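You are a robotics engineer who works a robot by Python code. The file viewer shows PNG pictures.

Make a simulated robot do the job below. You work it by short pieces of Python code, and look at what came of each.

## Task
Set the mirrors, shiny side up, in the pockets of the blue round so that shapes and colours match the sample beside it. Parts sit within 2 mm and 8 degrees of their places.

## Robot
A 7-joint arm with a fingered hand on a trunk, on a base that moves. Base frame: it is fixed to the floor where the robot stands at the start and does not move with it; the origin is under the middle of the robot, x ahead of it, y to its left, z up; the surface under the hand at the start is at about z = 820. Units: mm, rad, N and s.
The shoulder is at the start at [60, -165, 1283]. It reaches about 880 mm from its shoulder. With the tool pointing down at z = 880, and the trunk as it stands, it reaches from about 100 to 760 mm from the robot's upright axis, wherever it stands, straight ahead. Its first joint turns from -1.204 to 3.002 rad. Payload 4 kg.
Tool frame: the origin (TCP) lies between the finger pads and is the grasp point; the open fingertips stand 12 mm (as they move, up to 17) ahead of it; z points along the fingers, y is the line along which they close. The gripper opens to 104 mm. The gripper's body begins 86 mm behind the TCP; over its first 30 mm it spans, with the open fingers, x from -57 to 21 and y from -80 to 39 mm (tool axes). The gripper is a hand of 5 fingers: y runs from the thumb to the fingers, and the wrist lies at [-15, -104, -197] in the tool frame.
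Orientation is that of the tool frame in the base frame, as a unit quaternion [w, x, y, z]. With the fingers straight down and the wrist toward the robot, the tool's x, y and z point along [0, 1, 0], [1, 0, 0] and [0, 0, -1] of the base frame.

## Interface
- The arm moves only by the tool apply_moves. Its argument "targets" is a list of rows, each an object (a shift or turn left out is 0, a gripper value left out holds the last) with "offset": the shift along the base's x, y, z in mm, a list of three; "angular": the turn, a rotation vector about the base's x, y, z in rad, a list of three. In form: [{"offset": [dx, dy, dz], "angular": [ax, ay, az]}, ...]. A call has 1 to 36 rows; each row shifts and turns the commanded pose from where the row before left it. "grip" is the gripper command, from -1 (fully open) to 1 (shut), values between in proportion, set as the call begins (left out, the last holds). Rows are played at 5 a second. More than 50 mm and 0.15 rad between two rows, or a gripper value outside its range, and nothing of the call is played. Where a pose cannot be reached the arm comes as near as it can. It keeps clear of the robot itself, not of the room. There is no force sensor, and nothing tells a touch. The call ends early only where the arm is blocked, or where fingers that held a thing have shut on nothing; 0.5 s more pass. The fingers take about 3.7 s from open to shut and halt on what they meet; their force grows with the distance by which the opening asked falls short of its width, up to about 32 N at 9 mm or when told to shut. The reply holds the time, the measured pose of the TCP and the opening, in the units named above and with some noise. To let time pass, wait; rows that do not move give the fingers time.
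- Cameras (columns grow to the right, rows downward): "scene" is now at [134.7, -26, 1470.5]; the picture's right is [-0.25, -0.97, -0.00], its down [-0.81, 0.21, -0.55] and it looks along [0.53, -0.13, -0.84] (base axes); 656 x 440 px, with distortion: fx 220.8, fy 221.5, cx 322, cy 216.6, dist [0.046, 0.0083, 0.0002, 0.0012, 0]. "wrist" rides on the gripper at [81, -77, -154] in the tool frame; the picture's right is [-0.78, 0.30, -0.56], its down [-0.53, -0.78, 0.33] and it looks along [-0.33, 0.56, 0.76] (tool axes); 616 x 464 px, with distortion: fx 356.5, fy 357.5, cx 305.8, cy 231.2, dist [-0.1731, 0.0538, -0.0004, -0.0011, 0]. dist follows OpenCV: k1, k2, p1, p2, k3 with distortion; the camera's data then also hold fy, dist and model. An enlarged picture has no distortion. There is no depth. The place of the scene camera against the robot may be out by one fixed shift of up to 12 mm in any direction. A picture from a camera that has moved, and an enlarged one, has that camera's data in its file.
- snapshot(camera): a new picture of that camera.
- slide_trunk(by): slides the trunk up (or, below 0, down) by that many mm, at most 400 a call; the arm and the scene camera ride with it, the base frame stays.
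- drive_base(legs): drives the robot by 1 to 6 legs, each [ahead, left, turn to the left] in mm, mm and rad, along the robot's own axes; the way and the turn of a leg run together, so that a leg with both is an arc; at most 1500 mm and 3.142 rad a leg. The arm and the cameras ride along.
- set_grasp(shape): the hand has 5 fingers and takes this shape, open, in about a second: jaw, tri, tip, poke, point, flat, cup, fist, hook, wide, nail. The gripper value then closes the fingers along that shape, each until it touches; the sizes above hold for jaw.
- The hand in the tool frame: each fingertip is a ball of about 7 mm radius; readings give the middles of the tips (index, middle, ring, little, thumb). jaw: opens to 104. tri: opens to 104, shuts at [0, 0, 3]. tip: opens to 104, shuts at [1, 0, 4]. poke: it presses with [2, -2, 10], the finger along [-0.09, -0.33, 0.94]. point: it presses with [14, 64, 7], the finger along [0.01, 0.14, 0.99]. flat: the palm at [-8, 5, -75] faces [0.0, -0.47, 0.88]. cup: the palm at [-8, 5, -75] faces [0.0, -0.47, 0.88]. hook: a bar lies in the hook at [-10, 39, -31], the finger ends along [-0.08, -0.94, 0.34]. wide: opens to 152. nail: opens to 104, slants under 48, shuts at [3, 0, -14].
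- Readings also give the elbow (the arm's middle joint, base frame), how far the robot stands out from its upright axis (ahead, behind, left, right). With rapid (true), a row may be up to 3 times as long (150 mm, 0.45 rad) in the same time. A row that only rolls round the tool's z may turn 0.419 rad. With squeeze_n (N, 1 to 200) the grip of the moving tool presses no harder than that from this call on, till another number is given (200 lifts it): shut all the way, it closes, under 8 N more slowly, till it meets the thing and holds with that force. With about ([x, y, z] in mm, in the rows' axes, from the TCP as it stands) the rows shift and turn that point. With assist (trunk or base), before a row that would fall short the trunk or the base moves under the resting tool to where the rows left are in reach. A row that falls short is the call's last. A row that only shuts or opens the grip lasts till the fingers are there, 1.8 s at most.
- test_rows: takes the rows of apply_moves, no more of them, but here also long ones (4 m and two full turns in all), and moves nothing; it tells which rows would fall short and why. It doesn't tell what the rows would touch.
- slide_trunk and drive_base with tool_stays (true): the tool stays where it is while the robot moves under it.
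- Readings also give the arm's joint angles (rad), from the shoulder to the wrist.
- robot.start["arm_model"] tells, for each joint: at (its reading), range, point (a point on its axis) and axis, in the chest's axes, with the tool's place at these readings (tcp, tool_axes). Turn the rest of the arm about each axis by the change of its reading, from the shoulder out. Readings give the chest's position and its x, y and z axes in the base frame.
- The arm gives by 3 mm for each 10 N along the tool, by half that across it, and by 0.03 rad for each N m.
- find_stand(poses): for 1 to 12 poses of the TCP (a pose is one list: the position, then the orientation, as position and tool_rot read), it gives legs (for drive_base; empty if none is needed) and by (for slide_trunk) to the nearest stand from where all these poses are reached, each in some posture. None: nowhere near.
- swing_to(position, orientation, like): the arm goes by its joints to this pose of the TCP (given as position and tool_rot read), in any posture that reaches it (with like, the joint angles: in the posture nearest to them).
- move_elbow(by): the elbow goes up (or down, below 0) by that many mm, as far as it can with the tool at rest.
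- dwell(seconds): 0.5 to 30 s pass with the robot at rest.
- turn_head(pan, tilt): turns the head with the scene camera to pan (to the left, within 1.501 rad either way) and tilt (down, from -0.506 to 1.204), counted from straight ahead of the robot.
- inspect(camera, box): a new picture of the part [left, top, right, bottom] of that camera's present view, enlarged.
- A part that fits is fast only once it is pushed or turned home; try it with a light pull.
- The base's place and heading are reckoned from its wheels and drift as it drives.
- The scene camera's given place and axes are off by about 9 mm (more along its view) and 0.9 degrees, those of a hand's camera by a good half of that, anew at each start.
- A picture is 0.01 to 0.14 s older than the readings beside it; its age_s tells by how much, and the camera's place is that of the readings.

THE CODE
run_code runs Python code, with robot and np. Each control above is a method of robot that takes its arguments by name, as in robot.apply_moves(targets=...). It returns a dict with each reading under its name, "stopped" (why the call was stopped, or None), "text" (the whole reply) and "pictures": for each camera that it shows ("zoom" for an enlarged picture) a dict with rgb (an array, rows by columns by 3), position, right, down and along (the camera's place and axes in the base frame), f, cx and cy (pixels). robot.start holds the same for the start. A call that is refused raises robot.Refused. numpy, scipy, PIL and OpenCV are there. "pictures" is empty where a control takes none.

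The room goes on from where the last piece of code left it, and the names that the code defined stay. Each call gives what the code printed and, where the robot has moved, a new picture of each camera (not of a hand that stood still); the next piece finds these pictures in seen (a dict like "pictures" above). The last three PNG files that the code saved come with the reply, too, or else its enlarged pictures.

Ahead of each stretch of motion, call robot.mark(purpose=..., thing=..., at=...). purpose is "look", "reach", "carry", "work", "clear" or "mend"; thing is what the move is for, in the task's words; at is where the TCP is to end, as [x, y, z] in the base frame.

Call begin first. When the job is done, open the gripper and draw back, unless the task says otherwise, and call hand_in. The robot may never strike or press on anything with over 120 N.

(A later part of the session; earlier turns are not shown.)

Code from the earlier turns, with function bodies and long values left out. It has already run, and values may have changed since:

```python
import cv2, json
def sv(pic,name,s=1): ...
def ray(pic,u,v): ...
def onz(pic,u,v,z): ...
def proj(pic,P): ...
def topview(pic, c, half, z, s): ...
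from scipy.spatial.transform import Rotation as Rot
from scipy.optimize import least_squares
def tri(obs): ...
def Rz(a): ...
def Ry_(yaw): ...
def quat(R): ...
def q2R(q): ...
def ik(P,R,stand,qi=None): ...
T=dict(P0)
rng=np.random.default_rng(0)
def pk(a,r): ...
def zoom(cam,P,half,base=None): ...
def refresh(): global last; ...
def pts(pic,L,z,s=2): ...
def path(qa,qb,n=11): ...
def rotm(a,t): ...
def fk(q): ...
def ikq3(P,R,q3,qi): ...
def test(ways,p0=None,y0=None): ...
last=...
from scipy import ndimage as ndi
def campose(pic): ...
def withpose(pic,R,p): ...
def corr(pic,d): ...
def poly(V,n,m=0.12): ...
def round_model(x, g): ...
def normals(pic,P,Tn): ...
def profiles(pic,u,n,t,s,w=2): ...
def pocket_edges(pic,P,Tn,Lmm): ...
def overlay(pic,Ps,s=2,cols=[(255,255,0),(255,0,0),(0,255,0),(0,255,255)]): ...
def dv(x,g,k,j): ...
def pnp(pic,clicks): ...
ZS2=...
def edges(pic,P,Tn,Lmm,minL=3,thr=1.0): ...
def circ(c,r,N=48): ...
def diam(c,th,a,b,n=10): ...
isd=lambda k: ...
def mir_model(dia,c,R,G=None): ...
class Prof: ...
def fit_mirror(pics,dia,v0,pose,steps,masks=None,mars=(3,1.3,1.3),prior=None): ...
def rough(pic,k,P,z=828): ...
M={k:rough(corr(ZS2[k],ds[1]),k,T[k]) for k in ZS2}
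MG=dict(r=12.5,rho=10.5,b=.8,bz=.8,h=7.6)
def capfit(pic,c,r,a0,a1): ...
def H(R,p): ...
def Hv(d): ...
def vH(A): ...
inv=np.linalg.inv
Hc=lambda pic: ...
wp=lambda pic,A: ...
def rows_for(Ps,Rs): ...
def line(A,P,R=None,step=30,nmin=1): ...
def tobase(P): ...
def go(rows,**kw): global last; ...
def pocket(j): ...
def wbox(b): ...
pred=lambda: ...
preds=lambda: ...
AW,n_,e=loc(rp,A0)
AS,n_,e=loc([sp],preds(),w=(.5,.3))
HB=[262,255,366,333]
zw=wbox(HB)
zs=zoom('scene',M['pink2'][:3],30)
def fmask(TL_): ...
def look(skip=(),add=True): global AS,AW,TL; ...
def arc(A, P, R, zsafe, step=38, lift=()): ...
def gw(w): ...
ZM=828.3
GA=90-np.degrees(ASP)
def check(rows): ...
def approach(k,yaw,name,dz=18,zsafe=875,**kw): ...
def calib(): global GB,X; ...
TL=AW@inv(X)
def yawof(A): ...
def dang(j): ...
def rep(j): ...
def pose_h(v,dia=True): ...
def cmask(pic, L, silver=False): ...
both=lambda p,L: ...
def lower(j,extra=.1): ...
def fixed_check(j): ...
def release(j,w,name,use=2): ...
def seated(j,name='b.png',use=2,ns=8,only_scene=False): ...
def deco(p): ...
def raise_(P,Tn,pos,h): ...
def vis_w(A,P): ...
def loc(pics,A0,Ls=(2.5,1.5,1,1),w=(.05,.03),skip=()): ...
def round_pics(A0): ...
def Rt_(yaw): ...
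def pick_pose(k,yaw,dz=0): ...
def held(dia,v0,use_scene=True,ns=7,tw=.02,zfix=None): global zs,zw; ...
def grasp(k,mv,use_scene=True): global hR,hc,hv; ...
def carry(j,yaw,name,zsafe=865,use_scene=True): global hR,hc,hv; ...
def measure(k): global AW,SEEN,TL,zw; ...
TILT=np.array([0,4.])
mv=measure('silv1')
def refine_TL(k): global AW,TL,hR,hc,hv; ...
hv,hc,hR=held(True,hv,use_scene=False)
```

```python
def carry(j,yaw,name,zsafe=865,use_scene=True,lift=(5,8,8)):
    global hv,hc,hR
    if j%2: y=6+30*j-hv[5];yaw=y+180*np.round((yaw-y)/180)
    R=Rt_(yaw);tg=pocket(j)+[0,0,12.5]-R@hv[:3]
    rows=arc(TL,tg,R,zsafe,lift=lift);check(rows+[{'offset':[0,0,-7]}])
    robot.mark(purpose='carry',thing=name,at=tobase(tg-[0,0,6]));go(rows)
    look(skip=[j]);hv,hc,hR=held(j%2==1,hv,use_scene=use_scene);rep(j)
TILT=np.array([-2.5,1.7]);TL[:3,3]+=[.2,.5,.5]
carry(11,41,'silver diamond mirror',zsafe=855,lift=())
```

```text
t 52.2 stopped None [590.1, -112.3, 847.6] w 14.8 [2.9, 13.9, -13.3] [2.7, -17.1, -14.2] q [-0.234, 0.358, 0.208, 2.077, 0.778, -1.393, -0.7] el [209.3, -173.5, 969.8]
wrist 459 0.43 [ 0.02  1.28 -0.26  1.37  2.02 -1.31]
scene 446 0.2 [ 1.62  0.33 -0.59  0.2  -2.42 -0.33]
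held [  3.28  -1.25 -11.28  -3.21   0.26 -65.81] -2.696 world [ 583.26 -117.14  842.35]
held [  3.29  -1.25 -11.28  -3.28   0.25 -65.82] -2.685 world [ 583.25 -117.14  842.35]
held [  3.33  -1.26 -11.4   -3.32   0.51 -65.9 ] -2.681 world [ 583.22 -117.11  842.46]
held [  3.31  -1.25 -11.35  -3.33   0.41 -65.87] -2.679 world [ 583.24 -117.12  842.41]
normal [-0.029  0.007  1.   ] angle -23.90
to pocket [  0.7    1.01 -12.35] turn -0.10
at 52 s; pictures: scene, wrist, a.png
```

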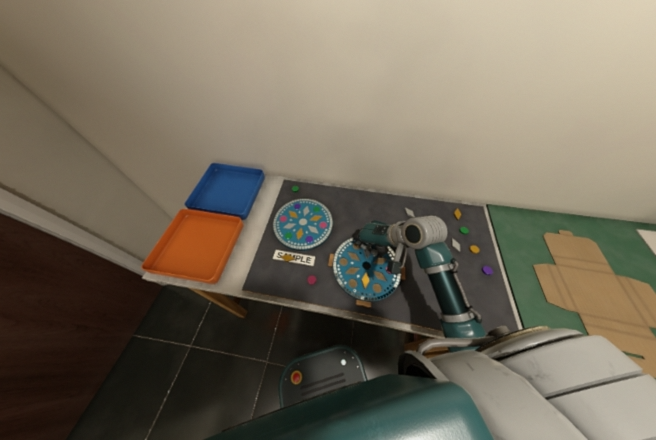

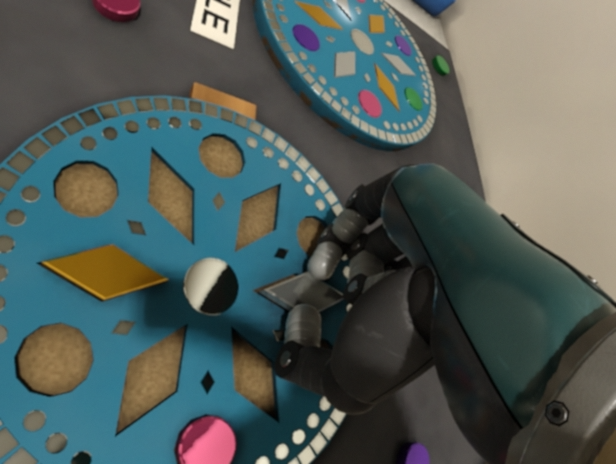

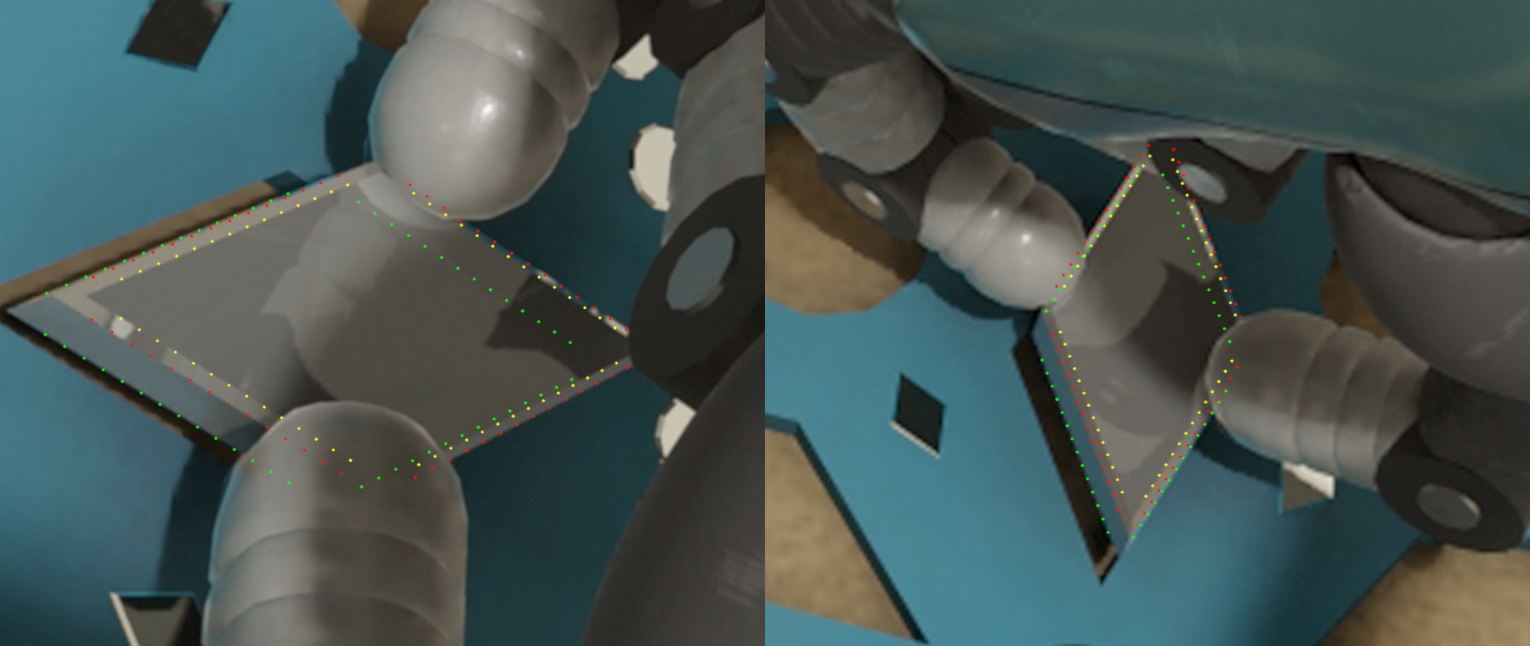

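```python
def upd(j):
    global hc,hR
    look(skip=[j],add=False);hc,hR=pose_h(hv,j%2==1);e=(hc-7*hR[:,2]-pocket(j))[:2]
    if j%2: m=max(abs(e@Rz(np.radians(6+30*j+s*GA))[:2,0]) for s in(1,-1))+abs(np.radians(dang(j)))*22
    else: m=np.linalg.norm(e)
    print('off',e.round(2),'turn %.2f'%dang(j),'worst %.2f'%m,'top z %.2f'%hc[2]);return m
def down(j,ztop=None,lat=1.):
    ftp=np.array(last['fingertips']);zb=min((TL@np.r_[ftp[0],1])[2]-7,(TL@np.r_[ftp[4],1])[2]-8)
    dz=min(zb-830+.1,hc[2]-(ztop or 834.3));d=GB[:3,:3].T@np.r_[lat*(pocket(j)-hc+7*hR[:,2])[:2],-dz];print('move',d.round(2))
    return go([{'offset':[float(d[0]*a),float(d[1]*a),float(d[2]*b_)],'angular':[0,0,float(np.radians(dang(j))*a*lat)]} for a,b_ in[(1,.4),(0,.6)]])
def place(j):
    down(j,839.0)
    if upd(j)<.9:
        down(j);m=upd(j)
    else: m=9
    fixed_check(j);return m
m=place(11)
```

```text
move [ 0.51  1.06 -3.35]
t 53.0 stopped None [590.5, -112.0, 843.7] w 14.8 [2.9, 13.9, -13.3] [2.7, -17.1, -14.2] q [-0.234, 0.356, 0.202, 2.066, 0.775, -1.384, -0.703] el [210.5, -169.0, 969.8]
wrist 439 0.41 [ 0.24 -0.01  0.11 -0.48  2.63 -2.65]
scene 446 0.21 [ 1.49  0.34 -0.58  0.08 -2.35 -0.29]
off [ 0.44 -0.44] turn -0.12 worst 0.49 top z 838.78
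move [-0.44  0.45 -3.32]
t 53.7 stopped None [590.6, -111.4, 839.9] w 14.8 [2.9, 13.9, -13.3] [2.7, -17.1, -14.2] q [-0.236, 0.351, 0.195, 2.065, 0.756, -1.379, -0.696] el [211.6, -167.4, 970.0]
wrist 441 0.42 [ 0.15  1.04 -0.39  0.72  3.28 -3.4 ]
scene 439 0.2 [ 1.56  0.3  -0.6   0.15 -2.49 -0.24]
off [-0.01  0.03] turn 0.38 worst 0.18 top z 835.68
underside off by [-0.03  0.05 -0.31] top z 835.68 angle -24.38
at 54 s; pictures: scene, wrist, a.png
```

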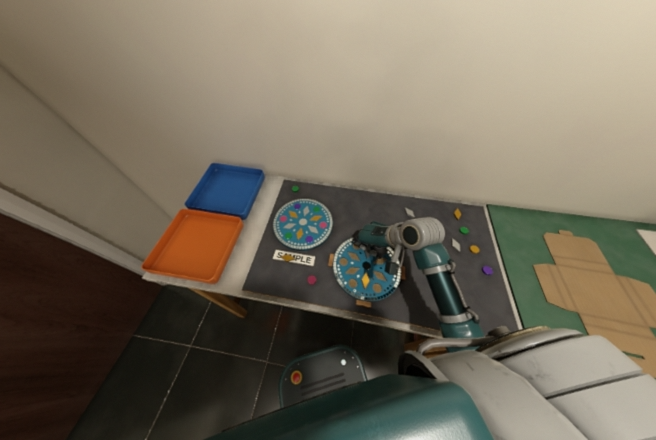

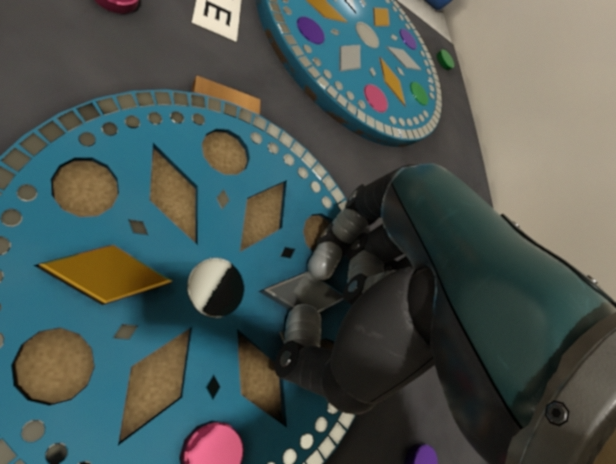

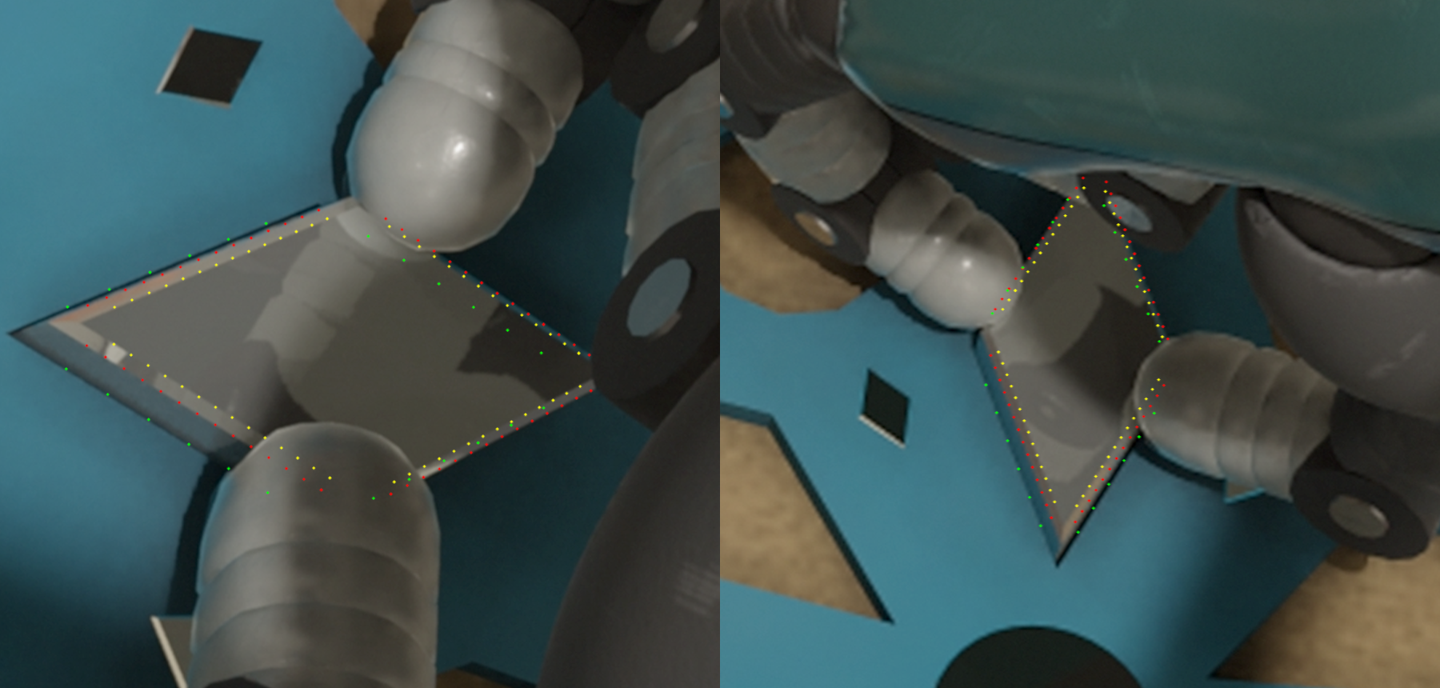

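```python
v=release(11,32,'silver diamond mirror');v=seated(5,'c.png')
for k in ['silv3','purp2','goldc']:
    z=wp(zoom('scene',T[k],30),AS);ZS2[k]=z
sv(np.hstack([ZS2[k]['rgb'] for k in ['silv3','purp2','goldc']]),'a.png',.7)
```

```text
t 55.2 stopped None [590.6, -111.3, 840.0] w 32.5 [1.3, 22.8, -14.1] [0.6, -25.1, -14.6] q [-0.236, 0.351, 0.195, 2.066, 0.757, -1.379, -0.696] el [210.8, -169.1, 969.8]
wrist 443 0.41 [ 0.13  1.13 -0.4   0.5   3.13 -3.44]
scene 435 0.2 [ 1.67  0.23 -0.59  0.08 -2.55 -0.26]
seated 11 [  0.02  -0.21 834.06   0.65  -0.49   1.06   6.7 ] -2.25
seated 11 [  0.02  -0.21 834.06   0.65  -0.5    1.05   6.69] -2.247
seated 11 [  0.02  -0.21 834.06   0.64  -0.5    1.05   6.69] -2.247
seated 5 [  0.7   -0.57 835.46   0.21   4.37   0.71   7.94] -2.714
seated 5 [  0.79  -0.38 834.29   0.23   0.09  -0.4    7.15] -2.675
seated 5 [  0.79  -0.38 834.29   0.22   0.09  -0.39   7.15] -2.675
at 55 s; pictures: scene, wrist, b.png, c.png, a.png
```

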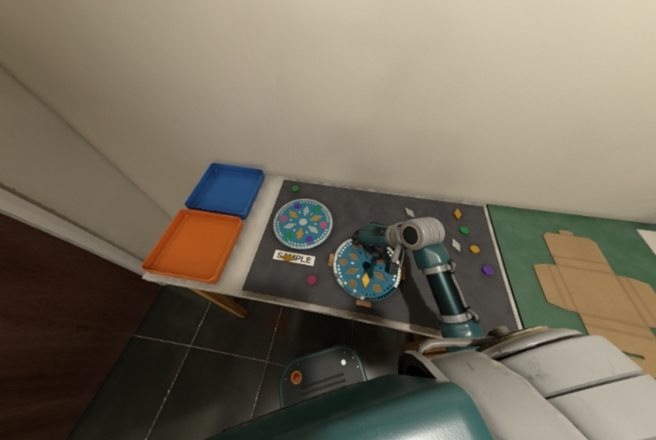

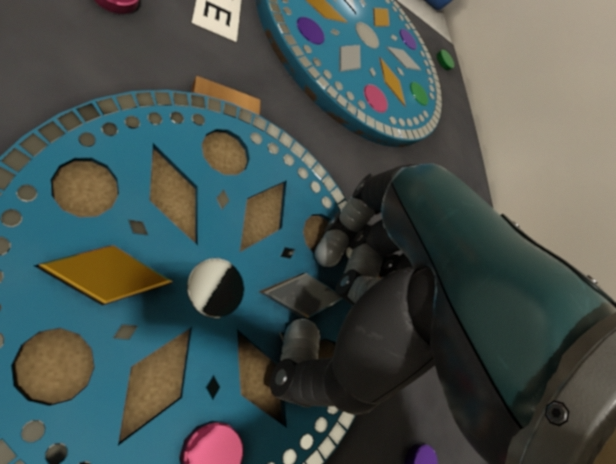

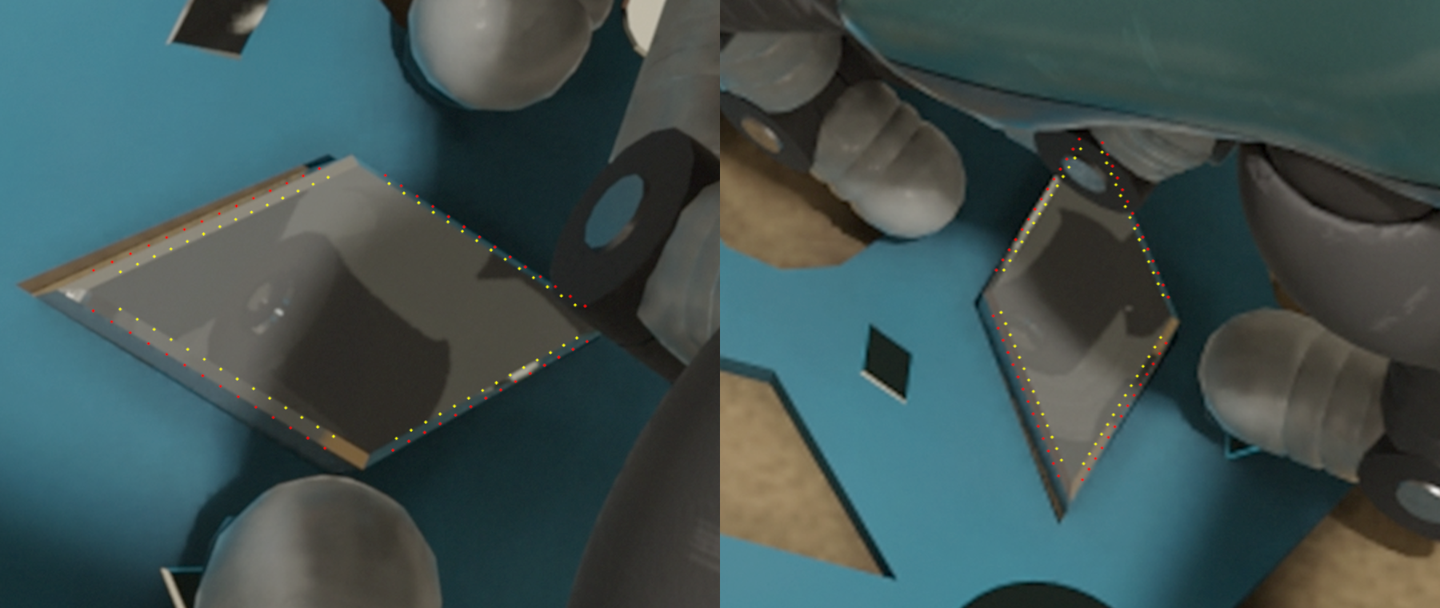

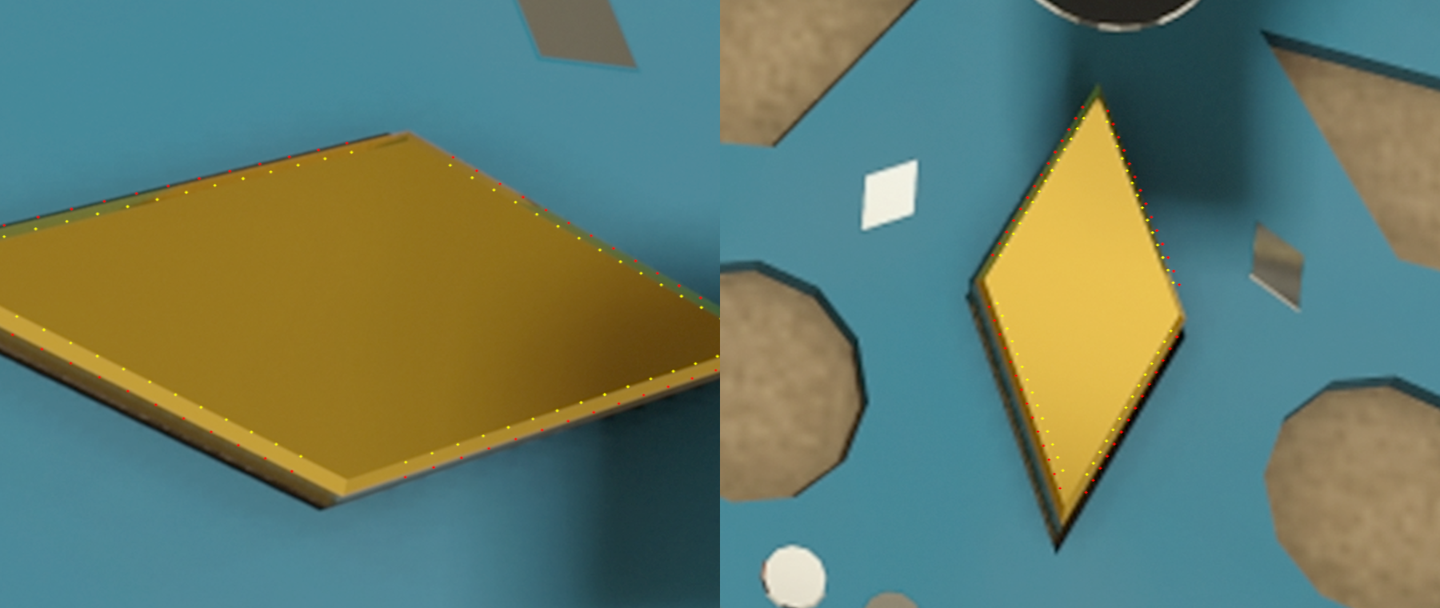

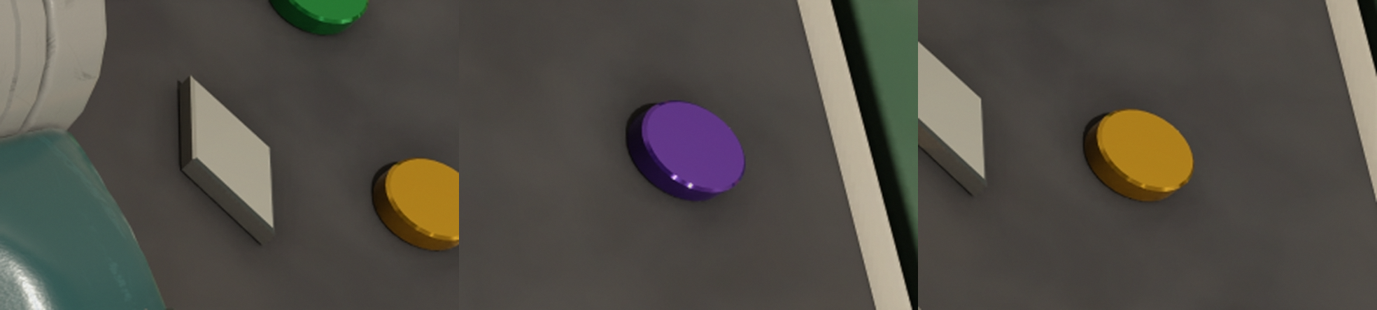

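```python
for k in ['silv3','purp2','goldc']:
    m0=rough(ZS2[k],k,T[k]);v,c=fit_mirror([ZS2[k]],isd(k),m0[[0,1,3]],lambda v:(np.r_[v[:2],828.2],Rz(np.radians(v[2]*isd(k)))),[1,1,2]);M[k]=np.r_[v[:2],828.2,v[2]*isd(k)];print(k,M[k].round(2),round(c,2))
MG['rho']=10.47
v_,e=calib();print(v_.round(1));TL=AW@inv(X)
TILT=np.array([0,4.])
r=approach('gold2',M['gold2'][3]+GA,'gold diamond mirror');mv=measure('gold2')
```

```text
silv3 [ 543.49 -396.02  828.2    -5.42] -3.11
purp2 [ 450.05 -437.27  828.2    -0.  ] -3.38
goldc [ 518.01 -442.5   828.2     0.  ] -3.2
[ -3.6  -7.7 -15.2  -0.4   0.5  13.8   2.4  -1.7  -2.1   0.7  -5.3  -6.5]
t 59.1 stopped None [649.1, -466.0, 849.7] w 32.5 [1.3, 22.8, -14.1] [0.6, -25.1, -14.6] q [0.209, 0.812, 0.447, 0.944, 1.208, -1.381, -1.426] el [332.8, -303.7, 1065.1]
scene 584 0.17 [ 1.19 -0.82  0.06 -1.28 -1.81 -0.24]
gold2 was [ 648.88 -468.33  828.2   -29.25] now [ 647.26 -467.83  828.91  -29.53] -3.05 pinch [ 647.33 -468.98  846.34] yaw 36.05
at 59 s; pictures: scene, wrist, c.png
```

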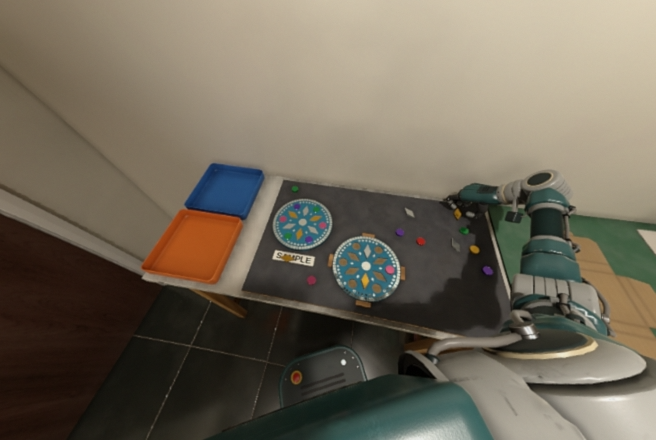

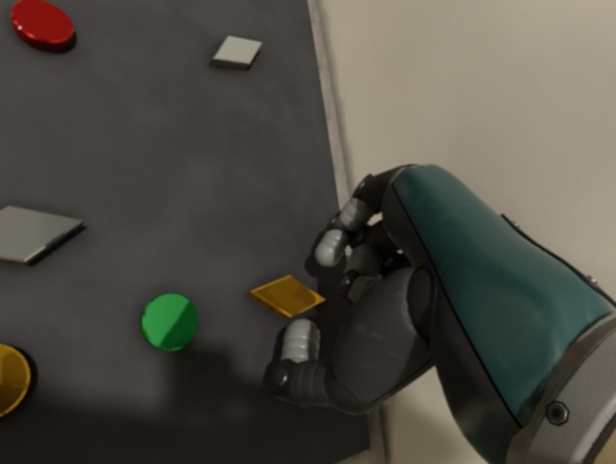

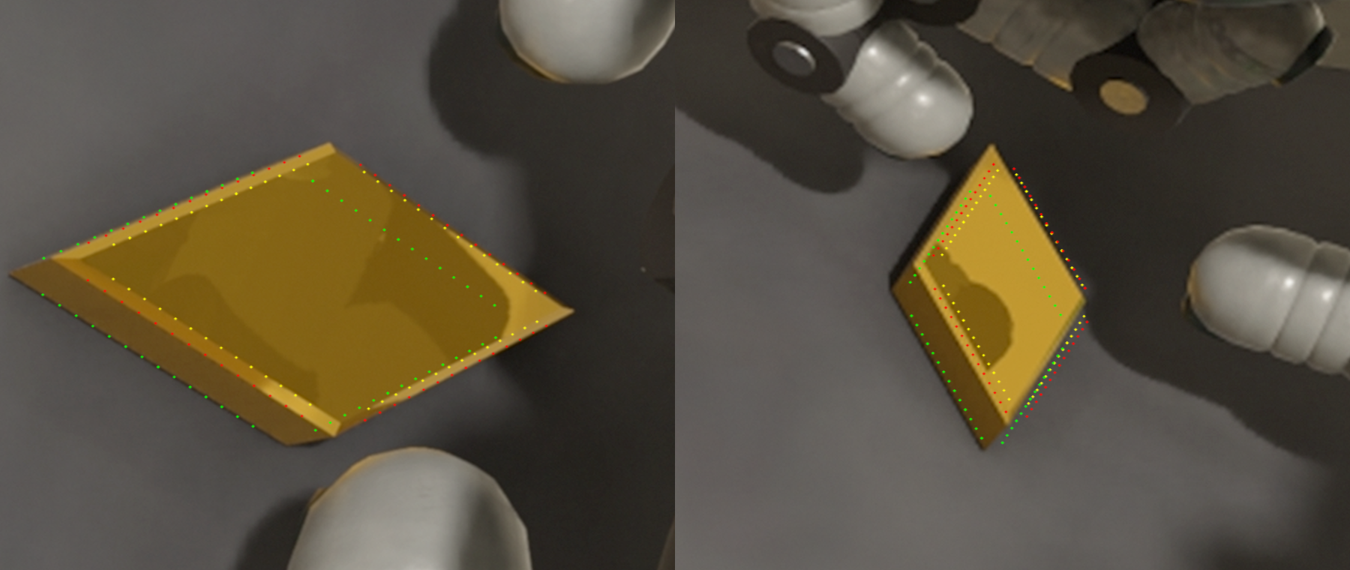

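```python
mv[2]=828.4
grasp('gold2',mv)
```

```text
t 60.1 stopped None [650.0, -465.3, 831.5] w 32.5 [1.3, 22.8, -14.1] [0.6, -25.1, -14.6] q [0.225, 0.796, 0.435, 0.897, 1.203, -1.353, -1.466] el [337.4, -294.6, 1060.9]
t 61.6 stopped None [650.3, -465.7, 831.8] w 15.7 [2.7, 14.7, -13.8] [3.4, -17.3, -15.2] q [0.229, 0.798, 0.433, 0.894, 1.201, -1.353, -1.466] el [335.0, -299.4, 1061.1]
scene 585 0.17 [ 0.91 -0.93  0.09 -1.39 -1.41 -0.32]
held [  4.09  -0.98 -13.04  -0.17   3.37 -66.02] -3.129 world [ 647.23 -467.97  829.76]
held [  4.03  -0.92 -12.92  -0.19   3.29 -66.05] -3.127 world [ 647.32 -467.99  829.65]
held [  4.07  -0.97 -13.01  -0.17   3.36 -66.03] -3.126 world [ 647.25 -467.97  829.73]
held [  4.09  -0.98 -13.04  -0.16   3.36 -66.02] -3.126 world [ 647.23 -467.97  829.76]
normal [-0.013  0.004  1.   ] angle -30.14
at 62 s; pictures: scene, wrist, a.png
```

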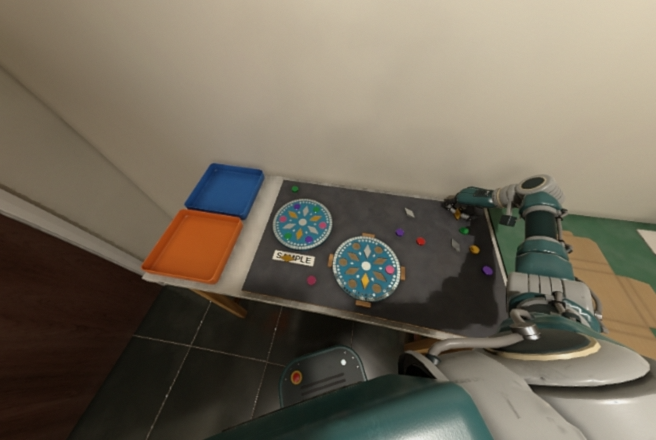

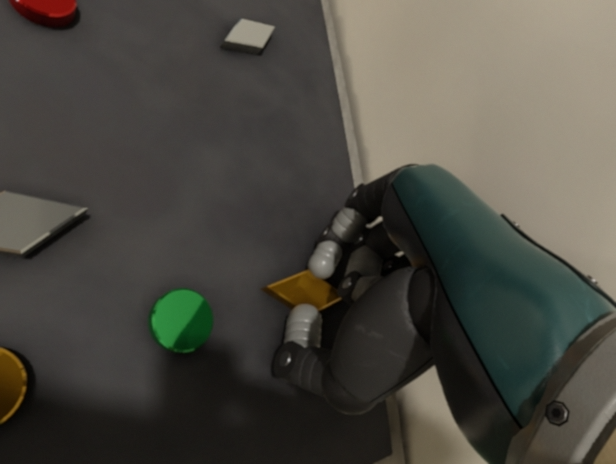

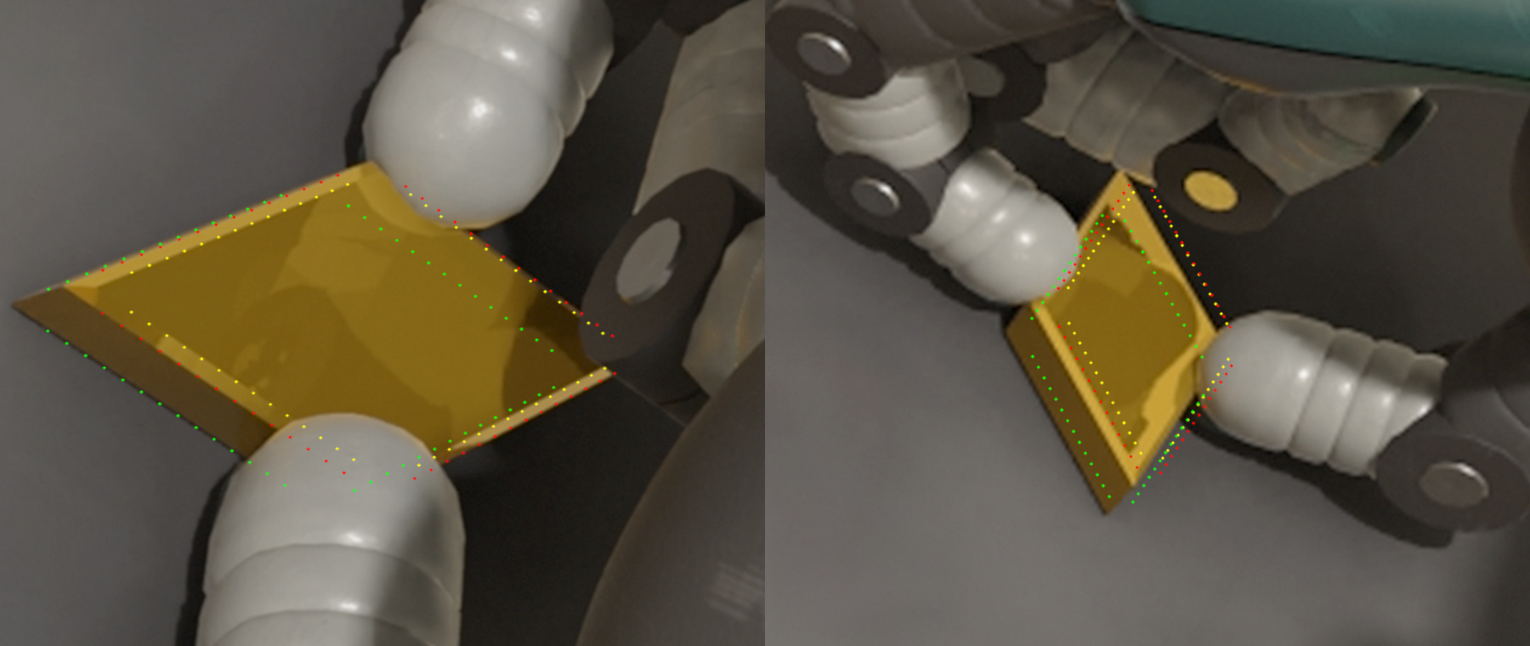

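```python
TL[:3,3]+=(np.r_[M['gold2'][:2],ZM]-hc)*[.5,.5,1];TILT=np.array([-2,1.])
carry(9,-19,'gold diamond mirror')
```

```text
t 66.2 stopped None [547.9, -138.1, 845.8] w 14.3 [3.3, 14.5, -12.7] [3.0, -16.7, -14.3] q [-0.452, 0.213, 0.138, 2.297, 0.03, -1.288, 0.36] el [139.2, -123.6, 976.5]
wrist 466 0.45 [-0.38 -0.18  1.5   2.23  0.37 -0.87]
scene 450 0.23 [ 0.78  0.28 -0.42  0.11 -1.36 -0.76]
held [  4.45  -1.57 -11.59  -5.28  -1.56 -66.66] -2.55 world [ 544.04 -141.75  840.72]
held [  4.44  -1.56 -11.58  -5.32  -1.54 -66.68] -2.536 world [ 544.05 -141.77  840.71]
held [  4.43  -1.55 -11.56  -5.34  -1.54 -66.69] -2.535 world [ 544.05 -141.78  840.69]
held [  4.44  -1.57 -11.58  -5.3   -1.56 -66.68] -2.534 world [ 544.04 -141.76  840.71]
normal [-0.038  0.061  0.997] angle -84.34
to pocket [  1.87  -2.01 -10.72] turn 0.34
at 66 s; pictures: scene, wrist, a.png
```

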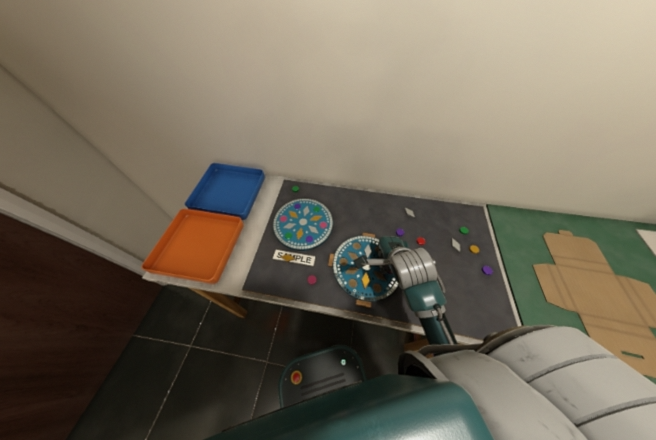

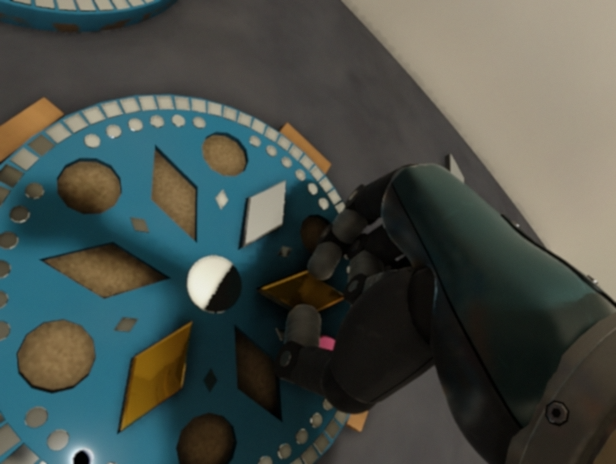

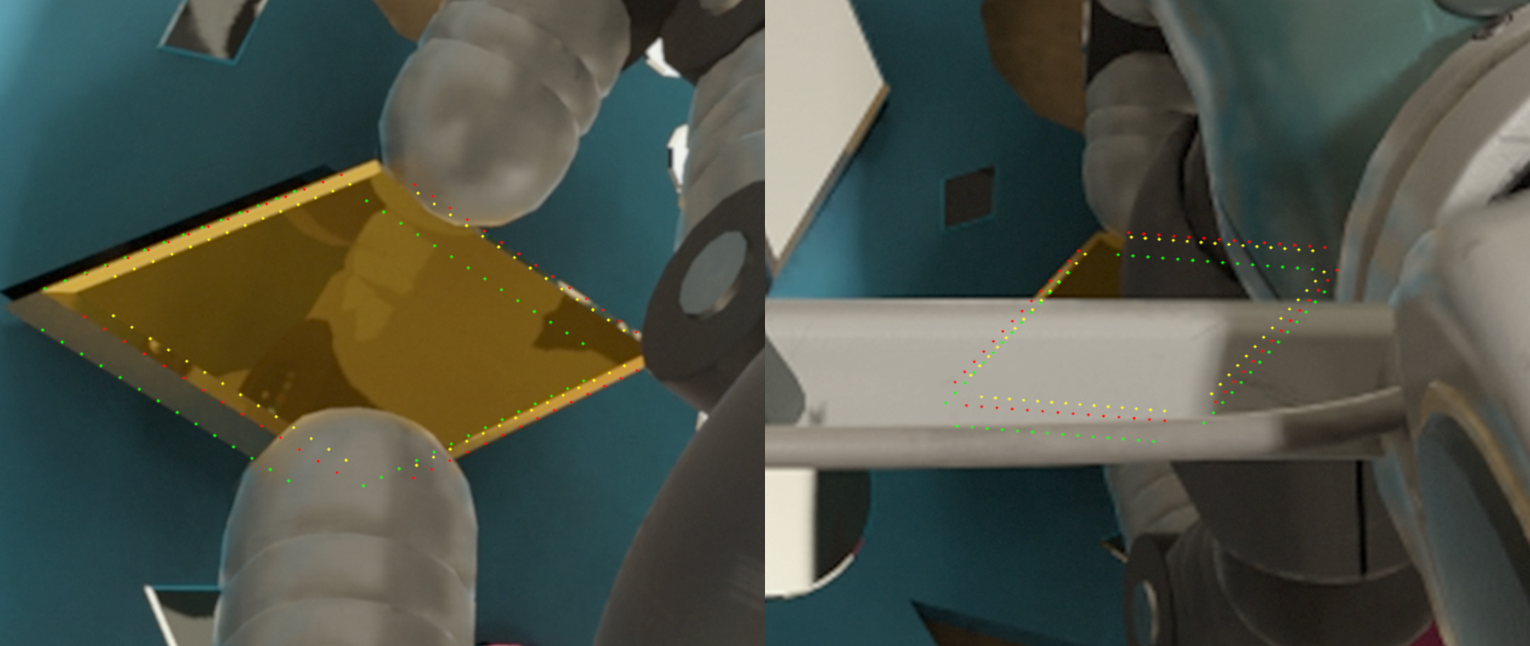

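```python
def align(j,ztop=839.2):
    # level the mirror about the pinch line, turn it to the pocket and centre it, just over the rim
    y=TL[:3,1];ax=hR[:,0] if j%2 else np.cross(y,hR[:,2])
    a=least_squares(lambda a:(Rot.from_rotvec(y*a[0]).as_matrix()@ax)[2],[0.]).x[0];a=a if abs(a)>.02 else 0
    Q=Rz(np.radians(dang(j)))@Rot.from_rotvec(y*a).as_matrix();R=Q@TL[:3,:3];n=Q@hR[:,2]
    c=np.r_[pocket(j)[:2]+7*n[:2],ztop];P=c-R@hv[:3];print('align: level %.1f deg, move'%np.degrees(a),(c-hc).round(2))
    p0=TL[:3,3];return go(rows_for([p0,np.r_[P[:2],.6*p0[2]+.4*P[2]],P],[TL[:3,:3],R,R]))
def place(j):
    align(j)
    if upd(j)<.9:
        down(j);m=upd(j)
    else: m=9
    fixed_check(j);return m
hv,hc,hR=held(True,hv,use_scene=False)
m=place(9)
```

```text
held [  6.16  -3.39 -13.95 -13.14   0.87 -66.07] -3.007 world [ 542.92 -139.55  843.11]
held [  4.51  -1.64 -11.75  -5.23  -1.35 -66.57] -2.9 world [ 543.99 -141.67  840.88]
held [  4.49  -1.63 -11.72  -5.23  -1.38 -66.57] -2.899 world [ 544.   -141.69  840.85]
held [  4.5   -1.63 -11.73  -5.23  -1.36 -66.57] -2.896 world [ 544.   -141.69  840.86]
normal [-0.181  0.061  0.982] angle -84.06
align: level 5.1 deg, move [ 1.55 -4.36 -3.91]
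t 67.1 stopped None [549.4, -141.7, 841.4] w 14.4 [3.3, 14.5, -12.7] [3.0, -16.7, -14.3] q [-0.469, 0.227, 0.197, 2.274, 0.155, -1.227, 0.356] el [132.5, -129.8, 978.9]
wrist 437 0.37 [ 0.52 -0.26  0.74  0.99  1.2   0.36]
scene 475 0.23 [ 1.02  0.46 -0.45  0.31 -1.78 -0.67]
off [ 0.68 -0.22] turn 0.39 worst 0.86 top z 840.39
move [-0.68  0.23 -1.42]
t 67.6 stopped None [548.9, -142.2, 839.8] w 15.1 [2.5, 14.9, -12.9] [3.2, -17.1, -15.0] q [-0.473, 0.225, 0.197, 2.272, 0.154, -1.22, 0.356] el [131.7, -128.6, 976.9]
wrist 434 0.36 [ 1.18 -0.31  0.02  3.22  1.77 -1.96]
scene 473 0.23 [ 1.01  0.45 -0.46  0.25 -1.62 -0.77]
off [0.24 0.01] turn 0.40 worst 0.38 top z 839.43
underside off by [ 0.03 -0.    3.56] top z 839.43 angle -84.40
at 68 s; pictures: scene, wrist, a.png
```

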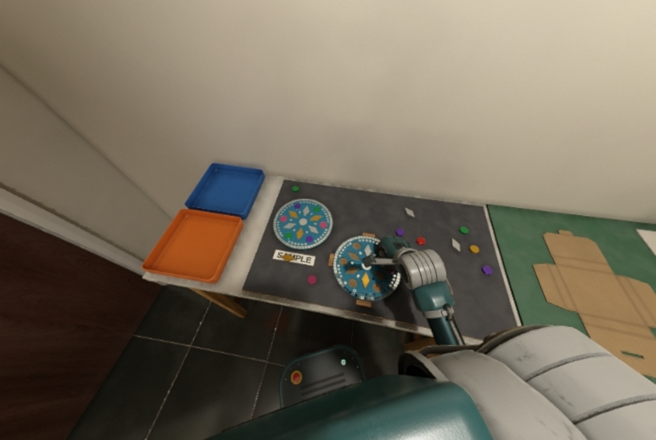

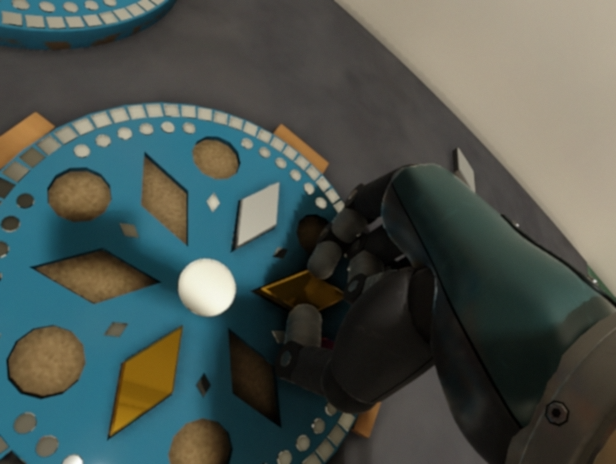

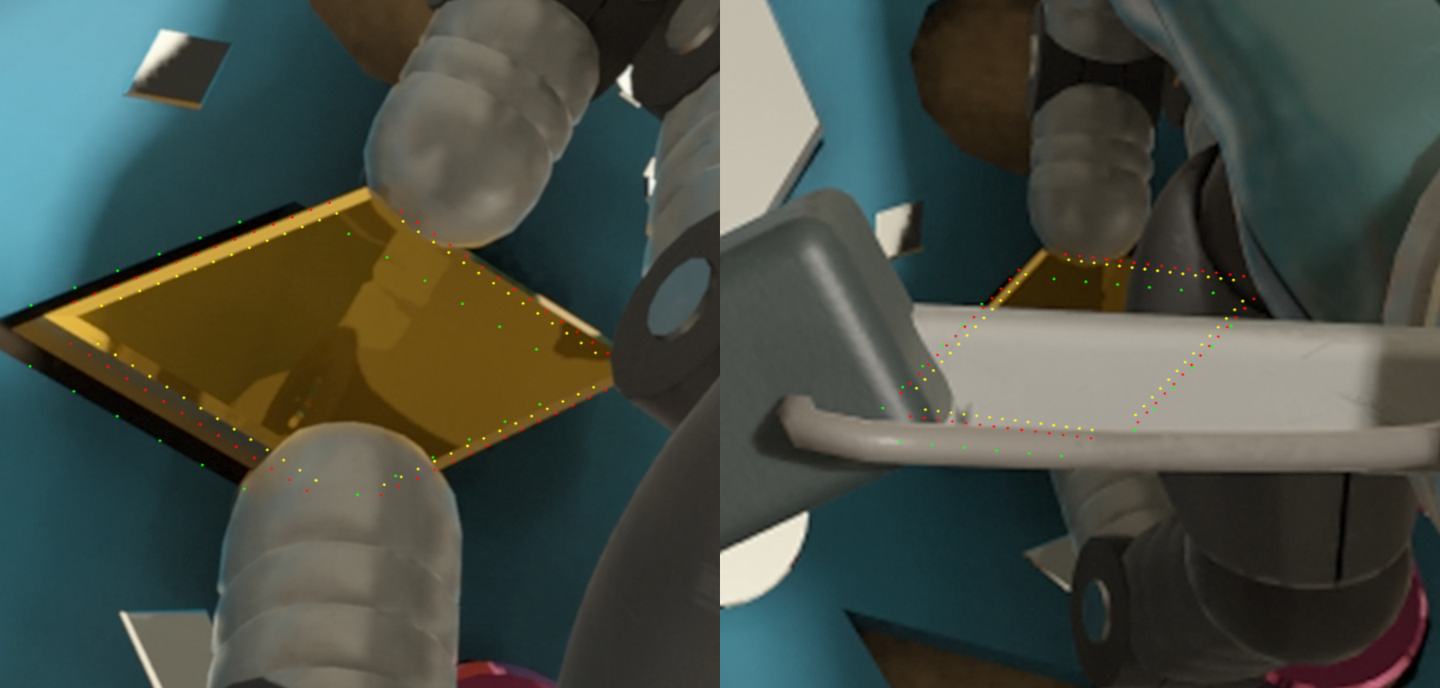

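```python
def sharp(pic,L,Tn,mask):
    u,n,t=normals(pic,L[0],Tn);e=((proj(pic,L)-u)*n).sum(-1);sc=pic['f']/np.median((L[0]-pic['position'])@pic['along']);tot=0
    s=np.arange(-4,4.01,.5);em=np.maximum.accumulate(e,0)
    for i in range(3):
        vis=mask&((e[i]>em[i-1]+2) if i else True)
        pr=np.nan_to_num(profiles(pic,u+n*e[i][:,None],n,t,s,.6*sc));G=2*np.linalg.norm(ndi.gaussian_filter1d(pr,1.5,axis=1,order=1),axis=2)
        tot+=np.log(1+np.minimum(G[:,7:10].max(1),4)/.7)[vis].sum()-.35*vis.sum()
    return tot
def held(dia,v0,use_scene=True,ns=8,tw=.08,zfix=None):
    global zw,zs
    zw=wbox([245,240,385,345] if dia else HB);zs=zoom('scene',np.array(tobase((TL@np.r_[v0[:3],1])[:3]))-[0,0,15],30)
    pose=lambda v:pose_h(v,dia);pics=[wp(zw,AW),wp(zs,AS)];n=len(v0)
    pr=lambda w:((w[3:5]-TILT)**2).sum()*tw+(0 if zfix is None else ((pose(w)[0][2]-zfix)/.3)**2)
    o=[fit_mirror(pics[:1+use_scene],dia,v0+(i>1)*rng.normal(size=n)*[.4,.5,.5,2.5,2,.5][:n],pose,[1,1,1,4,4,3][:n],masks=fmask(TL),mars=(3,1.3,1.3) if i==0 else(1.3,1.3),prior=pr) for i in range(ns)]
    o.sort(key=lambda x:x[1]);mk=fmask(TL)(pics[0],mir_model(dia,*pose(o[0][0]))[0])
    o=[(a,b,sharp(pics[0],*mir_model(dia,*pose(a)),mk)/mk.sum()) for a,b in o];o.sort(key=lambda x:x[1]-.5*x[2]);v=o[0][0];shown=[]
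    for a,b,c in o:
        if not any(np.abs(a-x).max()<.4 for x in shown): print('held',a.round(2),round(b,3),round(c,2),'world',pose(a)[0].round(2));shown.append(a)
    cc,R=pose(v);print('normal',R[:,2].round(3),'angle %.2f'%np.degrees(np.arctan2(R[1,0],R[0,0])))
    L=list(mir_model(dia,cc,R)[0]);ims=[]
    for p in pics:
        u=proj(p,cc)*2;ims.append(cv2.getRectSubPix(overlay(p,L),(900,760),(float(np.clip(u[0],450,780)),float(np.clip(u[1],380,505)))))
    sv((np.hstack(ims)/255.)**.7*255,'a.png',.85);return v,cc,R
TILT=np.array([-5,-1.5])
hv,hc,hR=held(True,np.array([4.5,-1.6,-11.8,-5.2,-1.4,-66.5]),use_scene=False,ns=12);rep(9);m=upd(9)
```

```text
held [  6.49  -3.67 -15.25 -14.54  -0.84 -65.53] -2.964 3.74 world [ 544.54 -143.57  840.75]
held [  4.79  -1.86 -12.89  -7.08  -3.17 -66.14] -2.899 3.41 world [ 545.72 -145.56  838.22]
held [  8.51  -6.1  -18.96 -10.26  -4.86 -65.37] -2.362 3.52 world [ 542.9  -141.19  844.67]
normal [-0.223  0.017  0.975] angle -84.13
to pocket [  1.37  -0.19 -10.75] turn 0.13
wrist 435 0.36 [ 1.18 -0.3   0.02  3.17  1.76 -2.  ]
scene 474 0.24 [ 1.1   0.47 -0.47  0.28 -1.75 -0.7 ]
off [0.19 0.07] turn 0.13 worst 0.25 top z 840.75
at 68 s; pictures: a.png
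```

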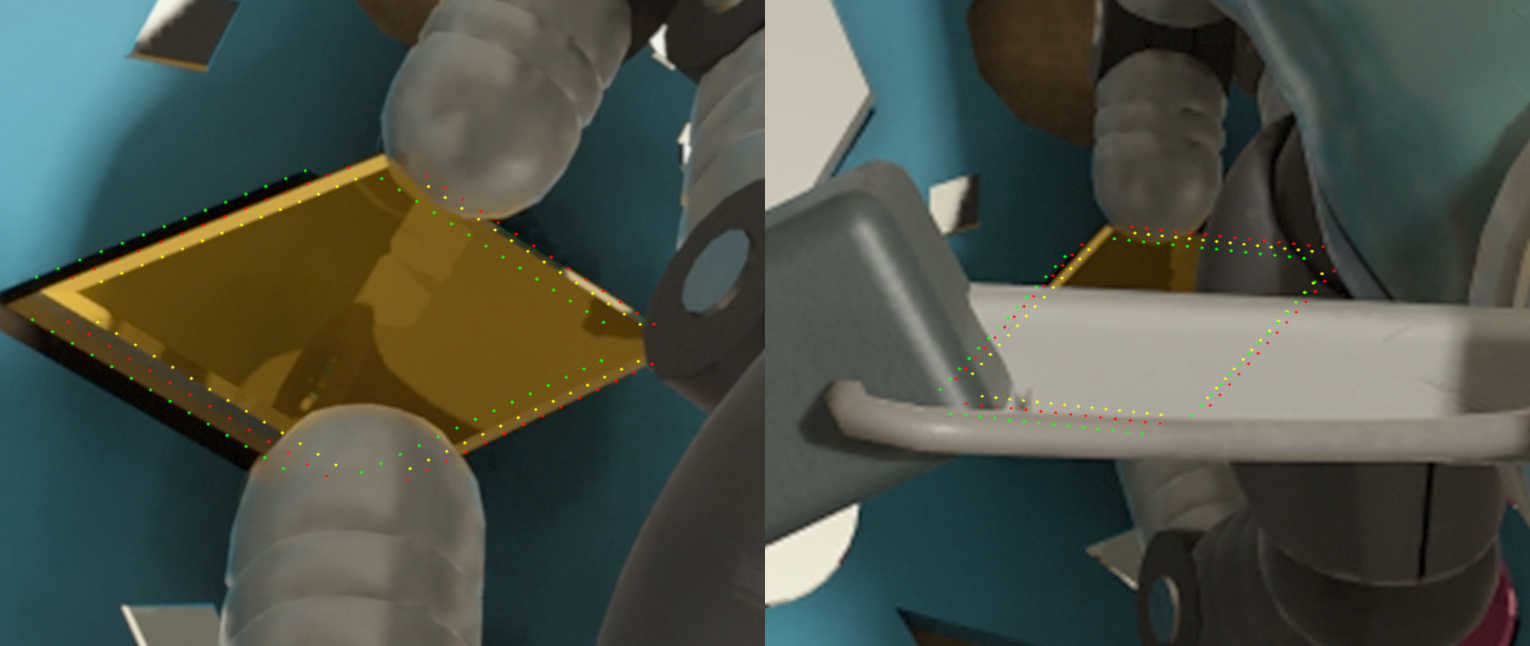

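```python
def choose(v,dia=True):
    global hv,hc,hR
    hv=np.array(v,float);hc,hR=pose_h(hv,dia);print('world',hc.round(2),'normal',hR[:,2].round(3))
    sv((overlay(wp(zw,AW),list(mir_model(dia,hc,hR)[0]),3)[300:1100,100:1450]/255.)**.7*255,'a.png')
v,c=fit_mirror([wp(zw,AW)],True,[4.79,-1.86,-12.89,-7.08,-3.17,-66.14],pose_h,[.3,.3,.3,1,1,1],masks=fmask(TL),mars=(1.3,));print(v.round(2),c)
choose(v);rep(9);m=upd(9)
sv((cv2.resize(zw['rgb'],None,fx=3,fy=3,interpolation=cv2.INTER_CUBIC)[300:1100,100:1450]/255.)**.7*255,'b.png')
ftp=np.array(last['fingertips']);print((TL@np.r_[ftp[0],1])[2]-7,(TL@np.r_[ftp[4],1])[2]-8)
```

```text
[  4.76  -1.82 -12.77  -7.22  -3.36 -66.17] -2.896793291981842
world [ 545.75 -145.6   838.1 ] normal [-0.09   0.019  0.996]
to pocket [ 0.17  1.83 -8.1 ] turn 0.27
wrist 433 0.36 [ 1.19 -0.31  0.01  3.12  1.68 -1.98]
scene 475 0.23 [ 1.    0.49 -0.45  0.3  -1.61 -0.77]
off [ 0.46 -1.96] turn 0.27 worst 1.18 top z 838.12
830.5240826185756 832.7497900666325
at 68 s; pictures: a.png, b.png
```

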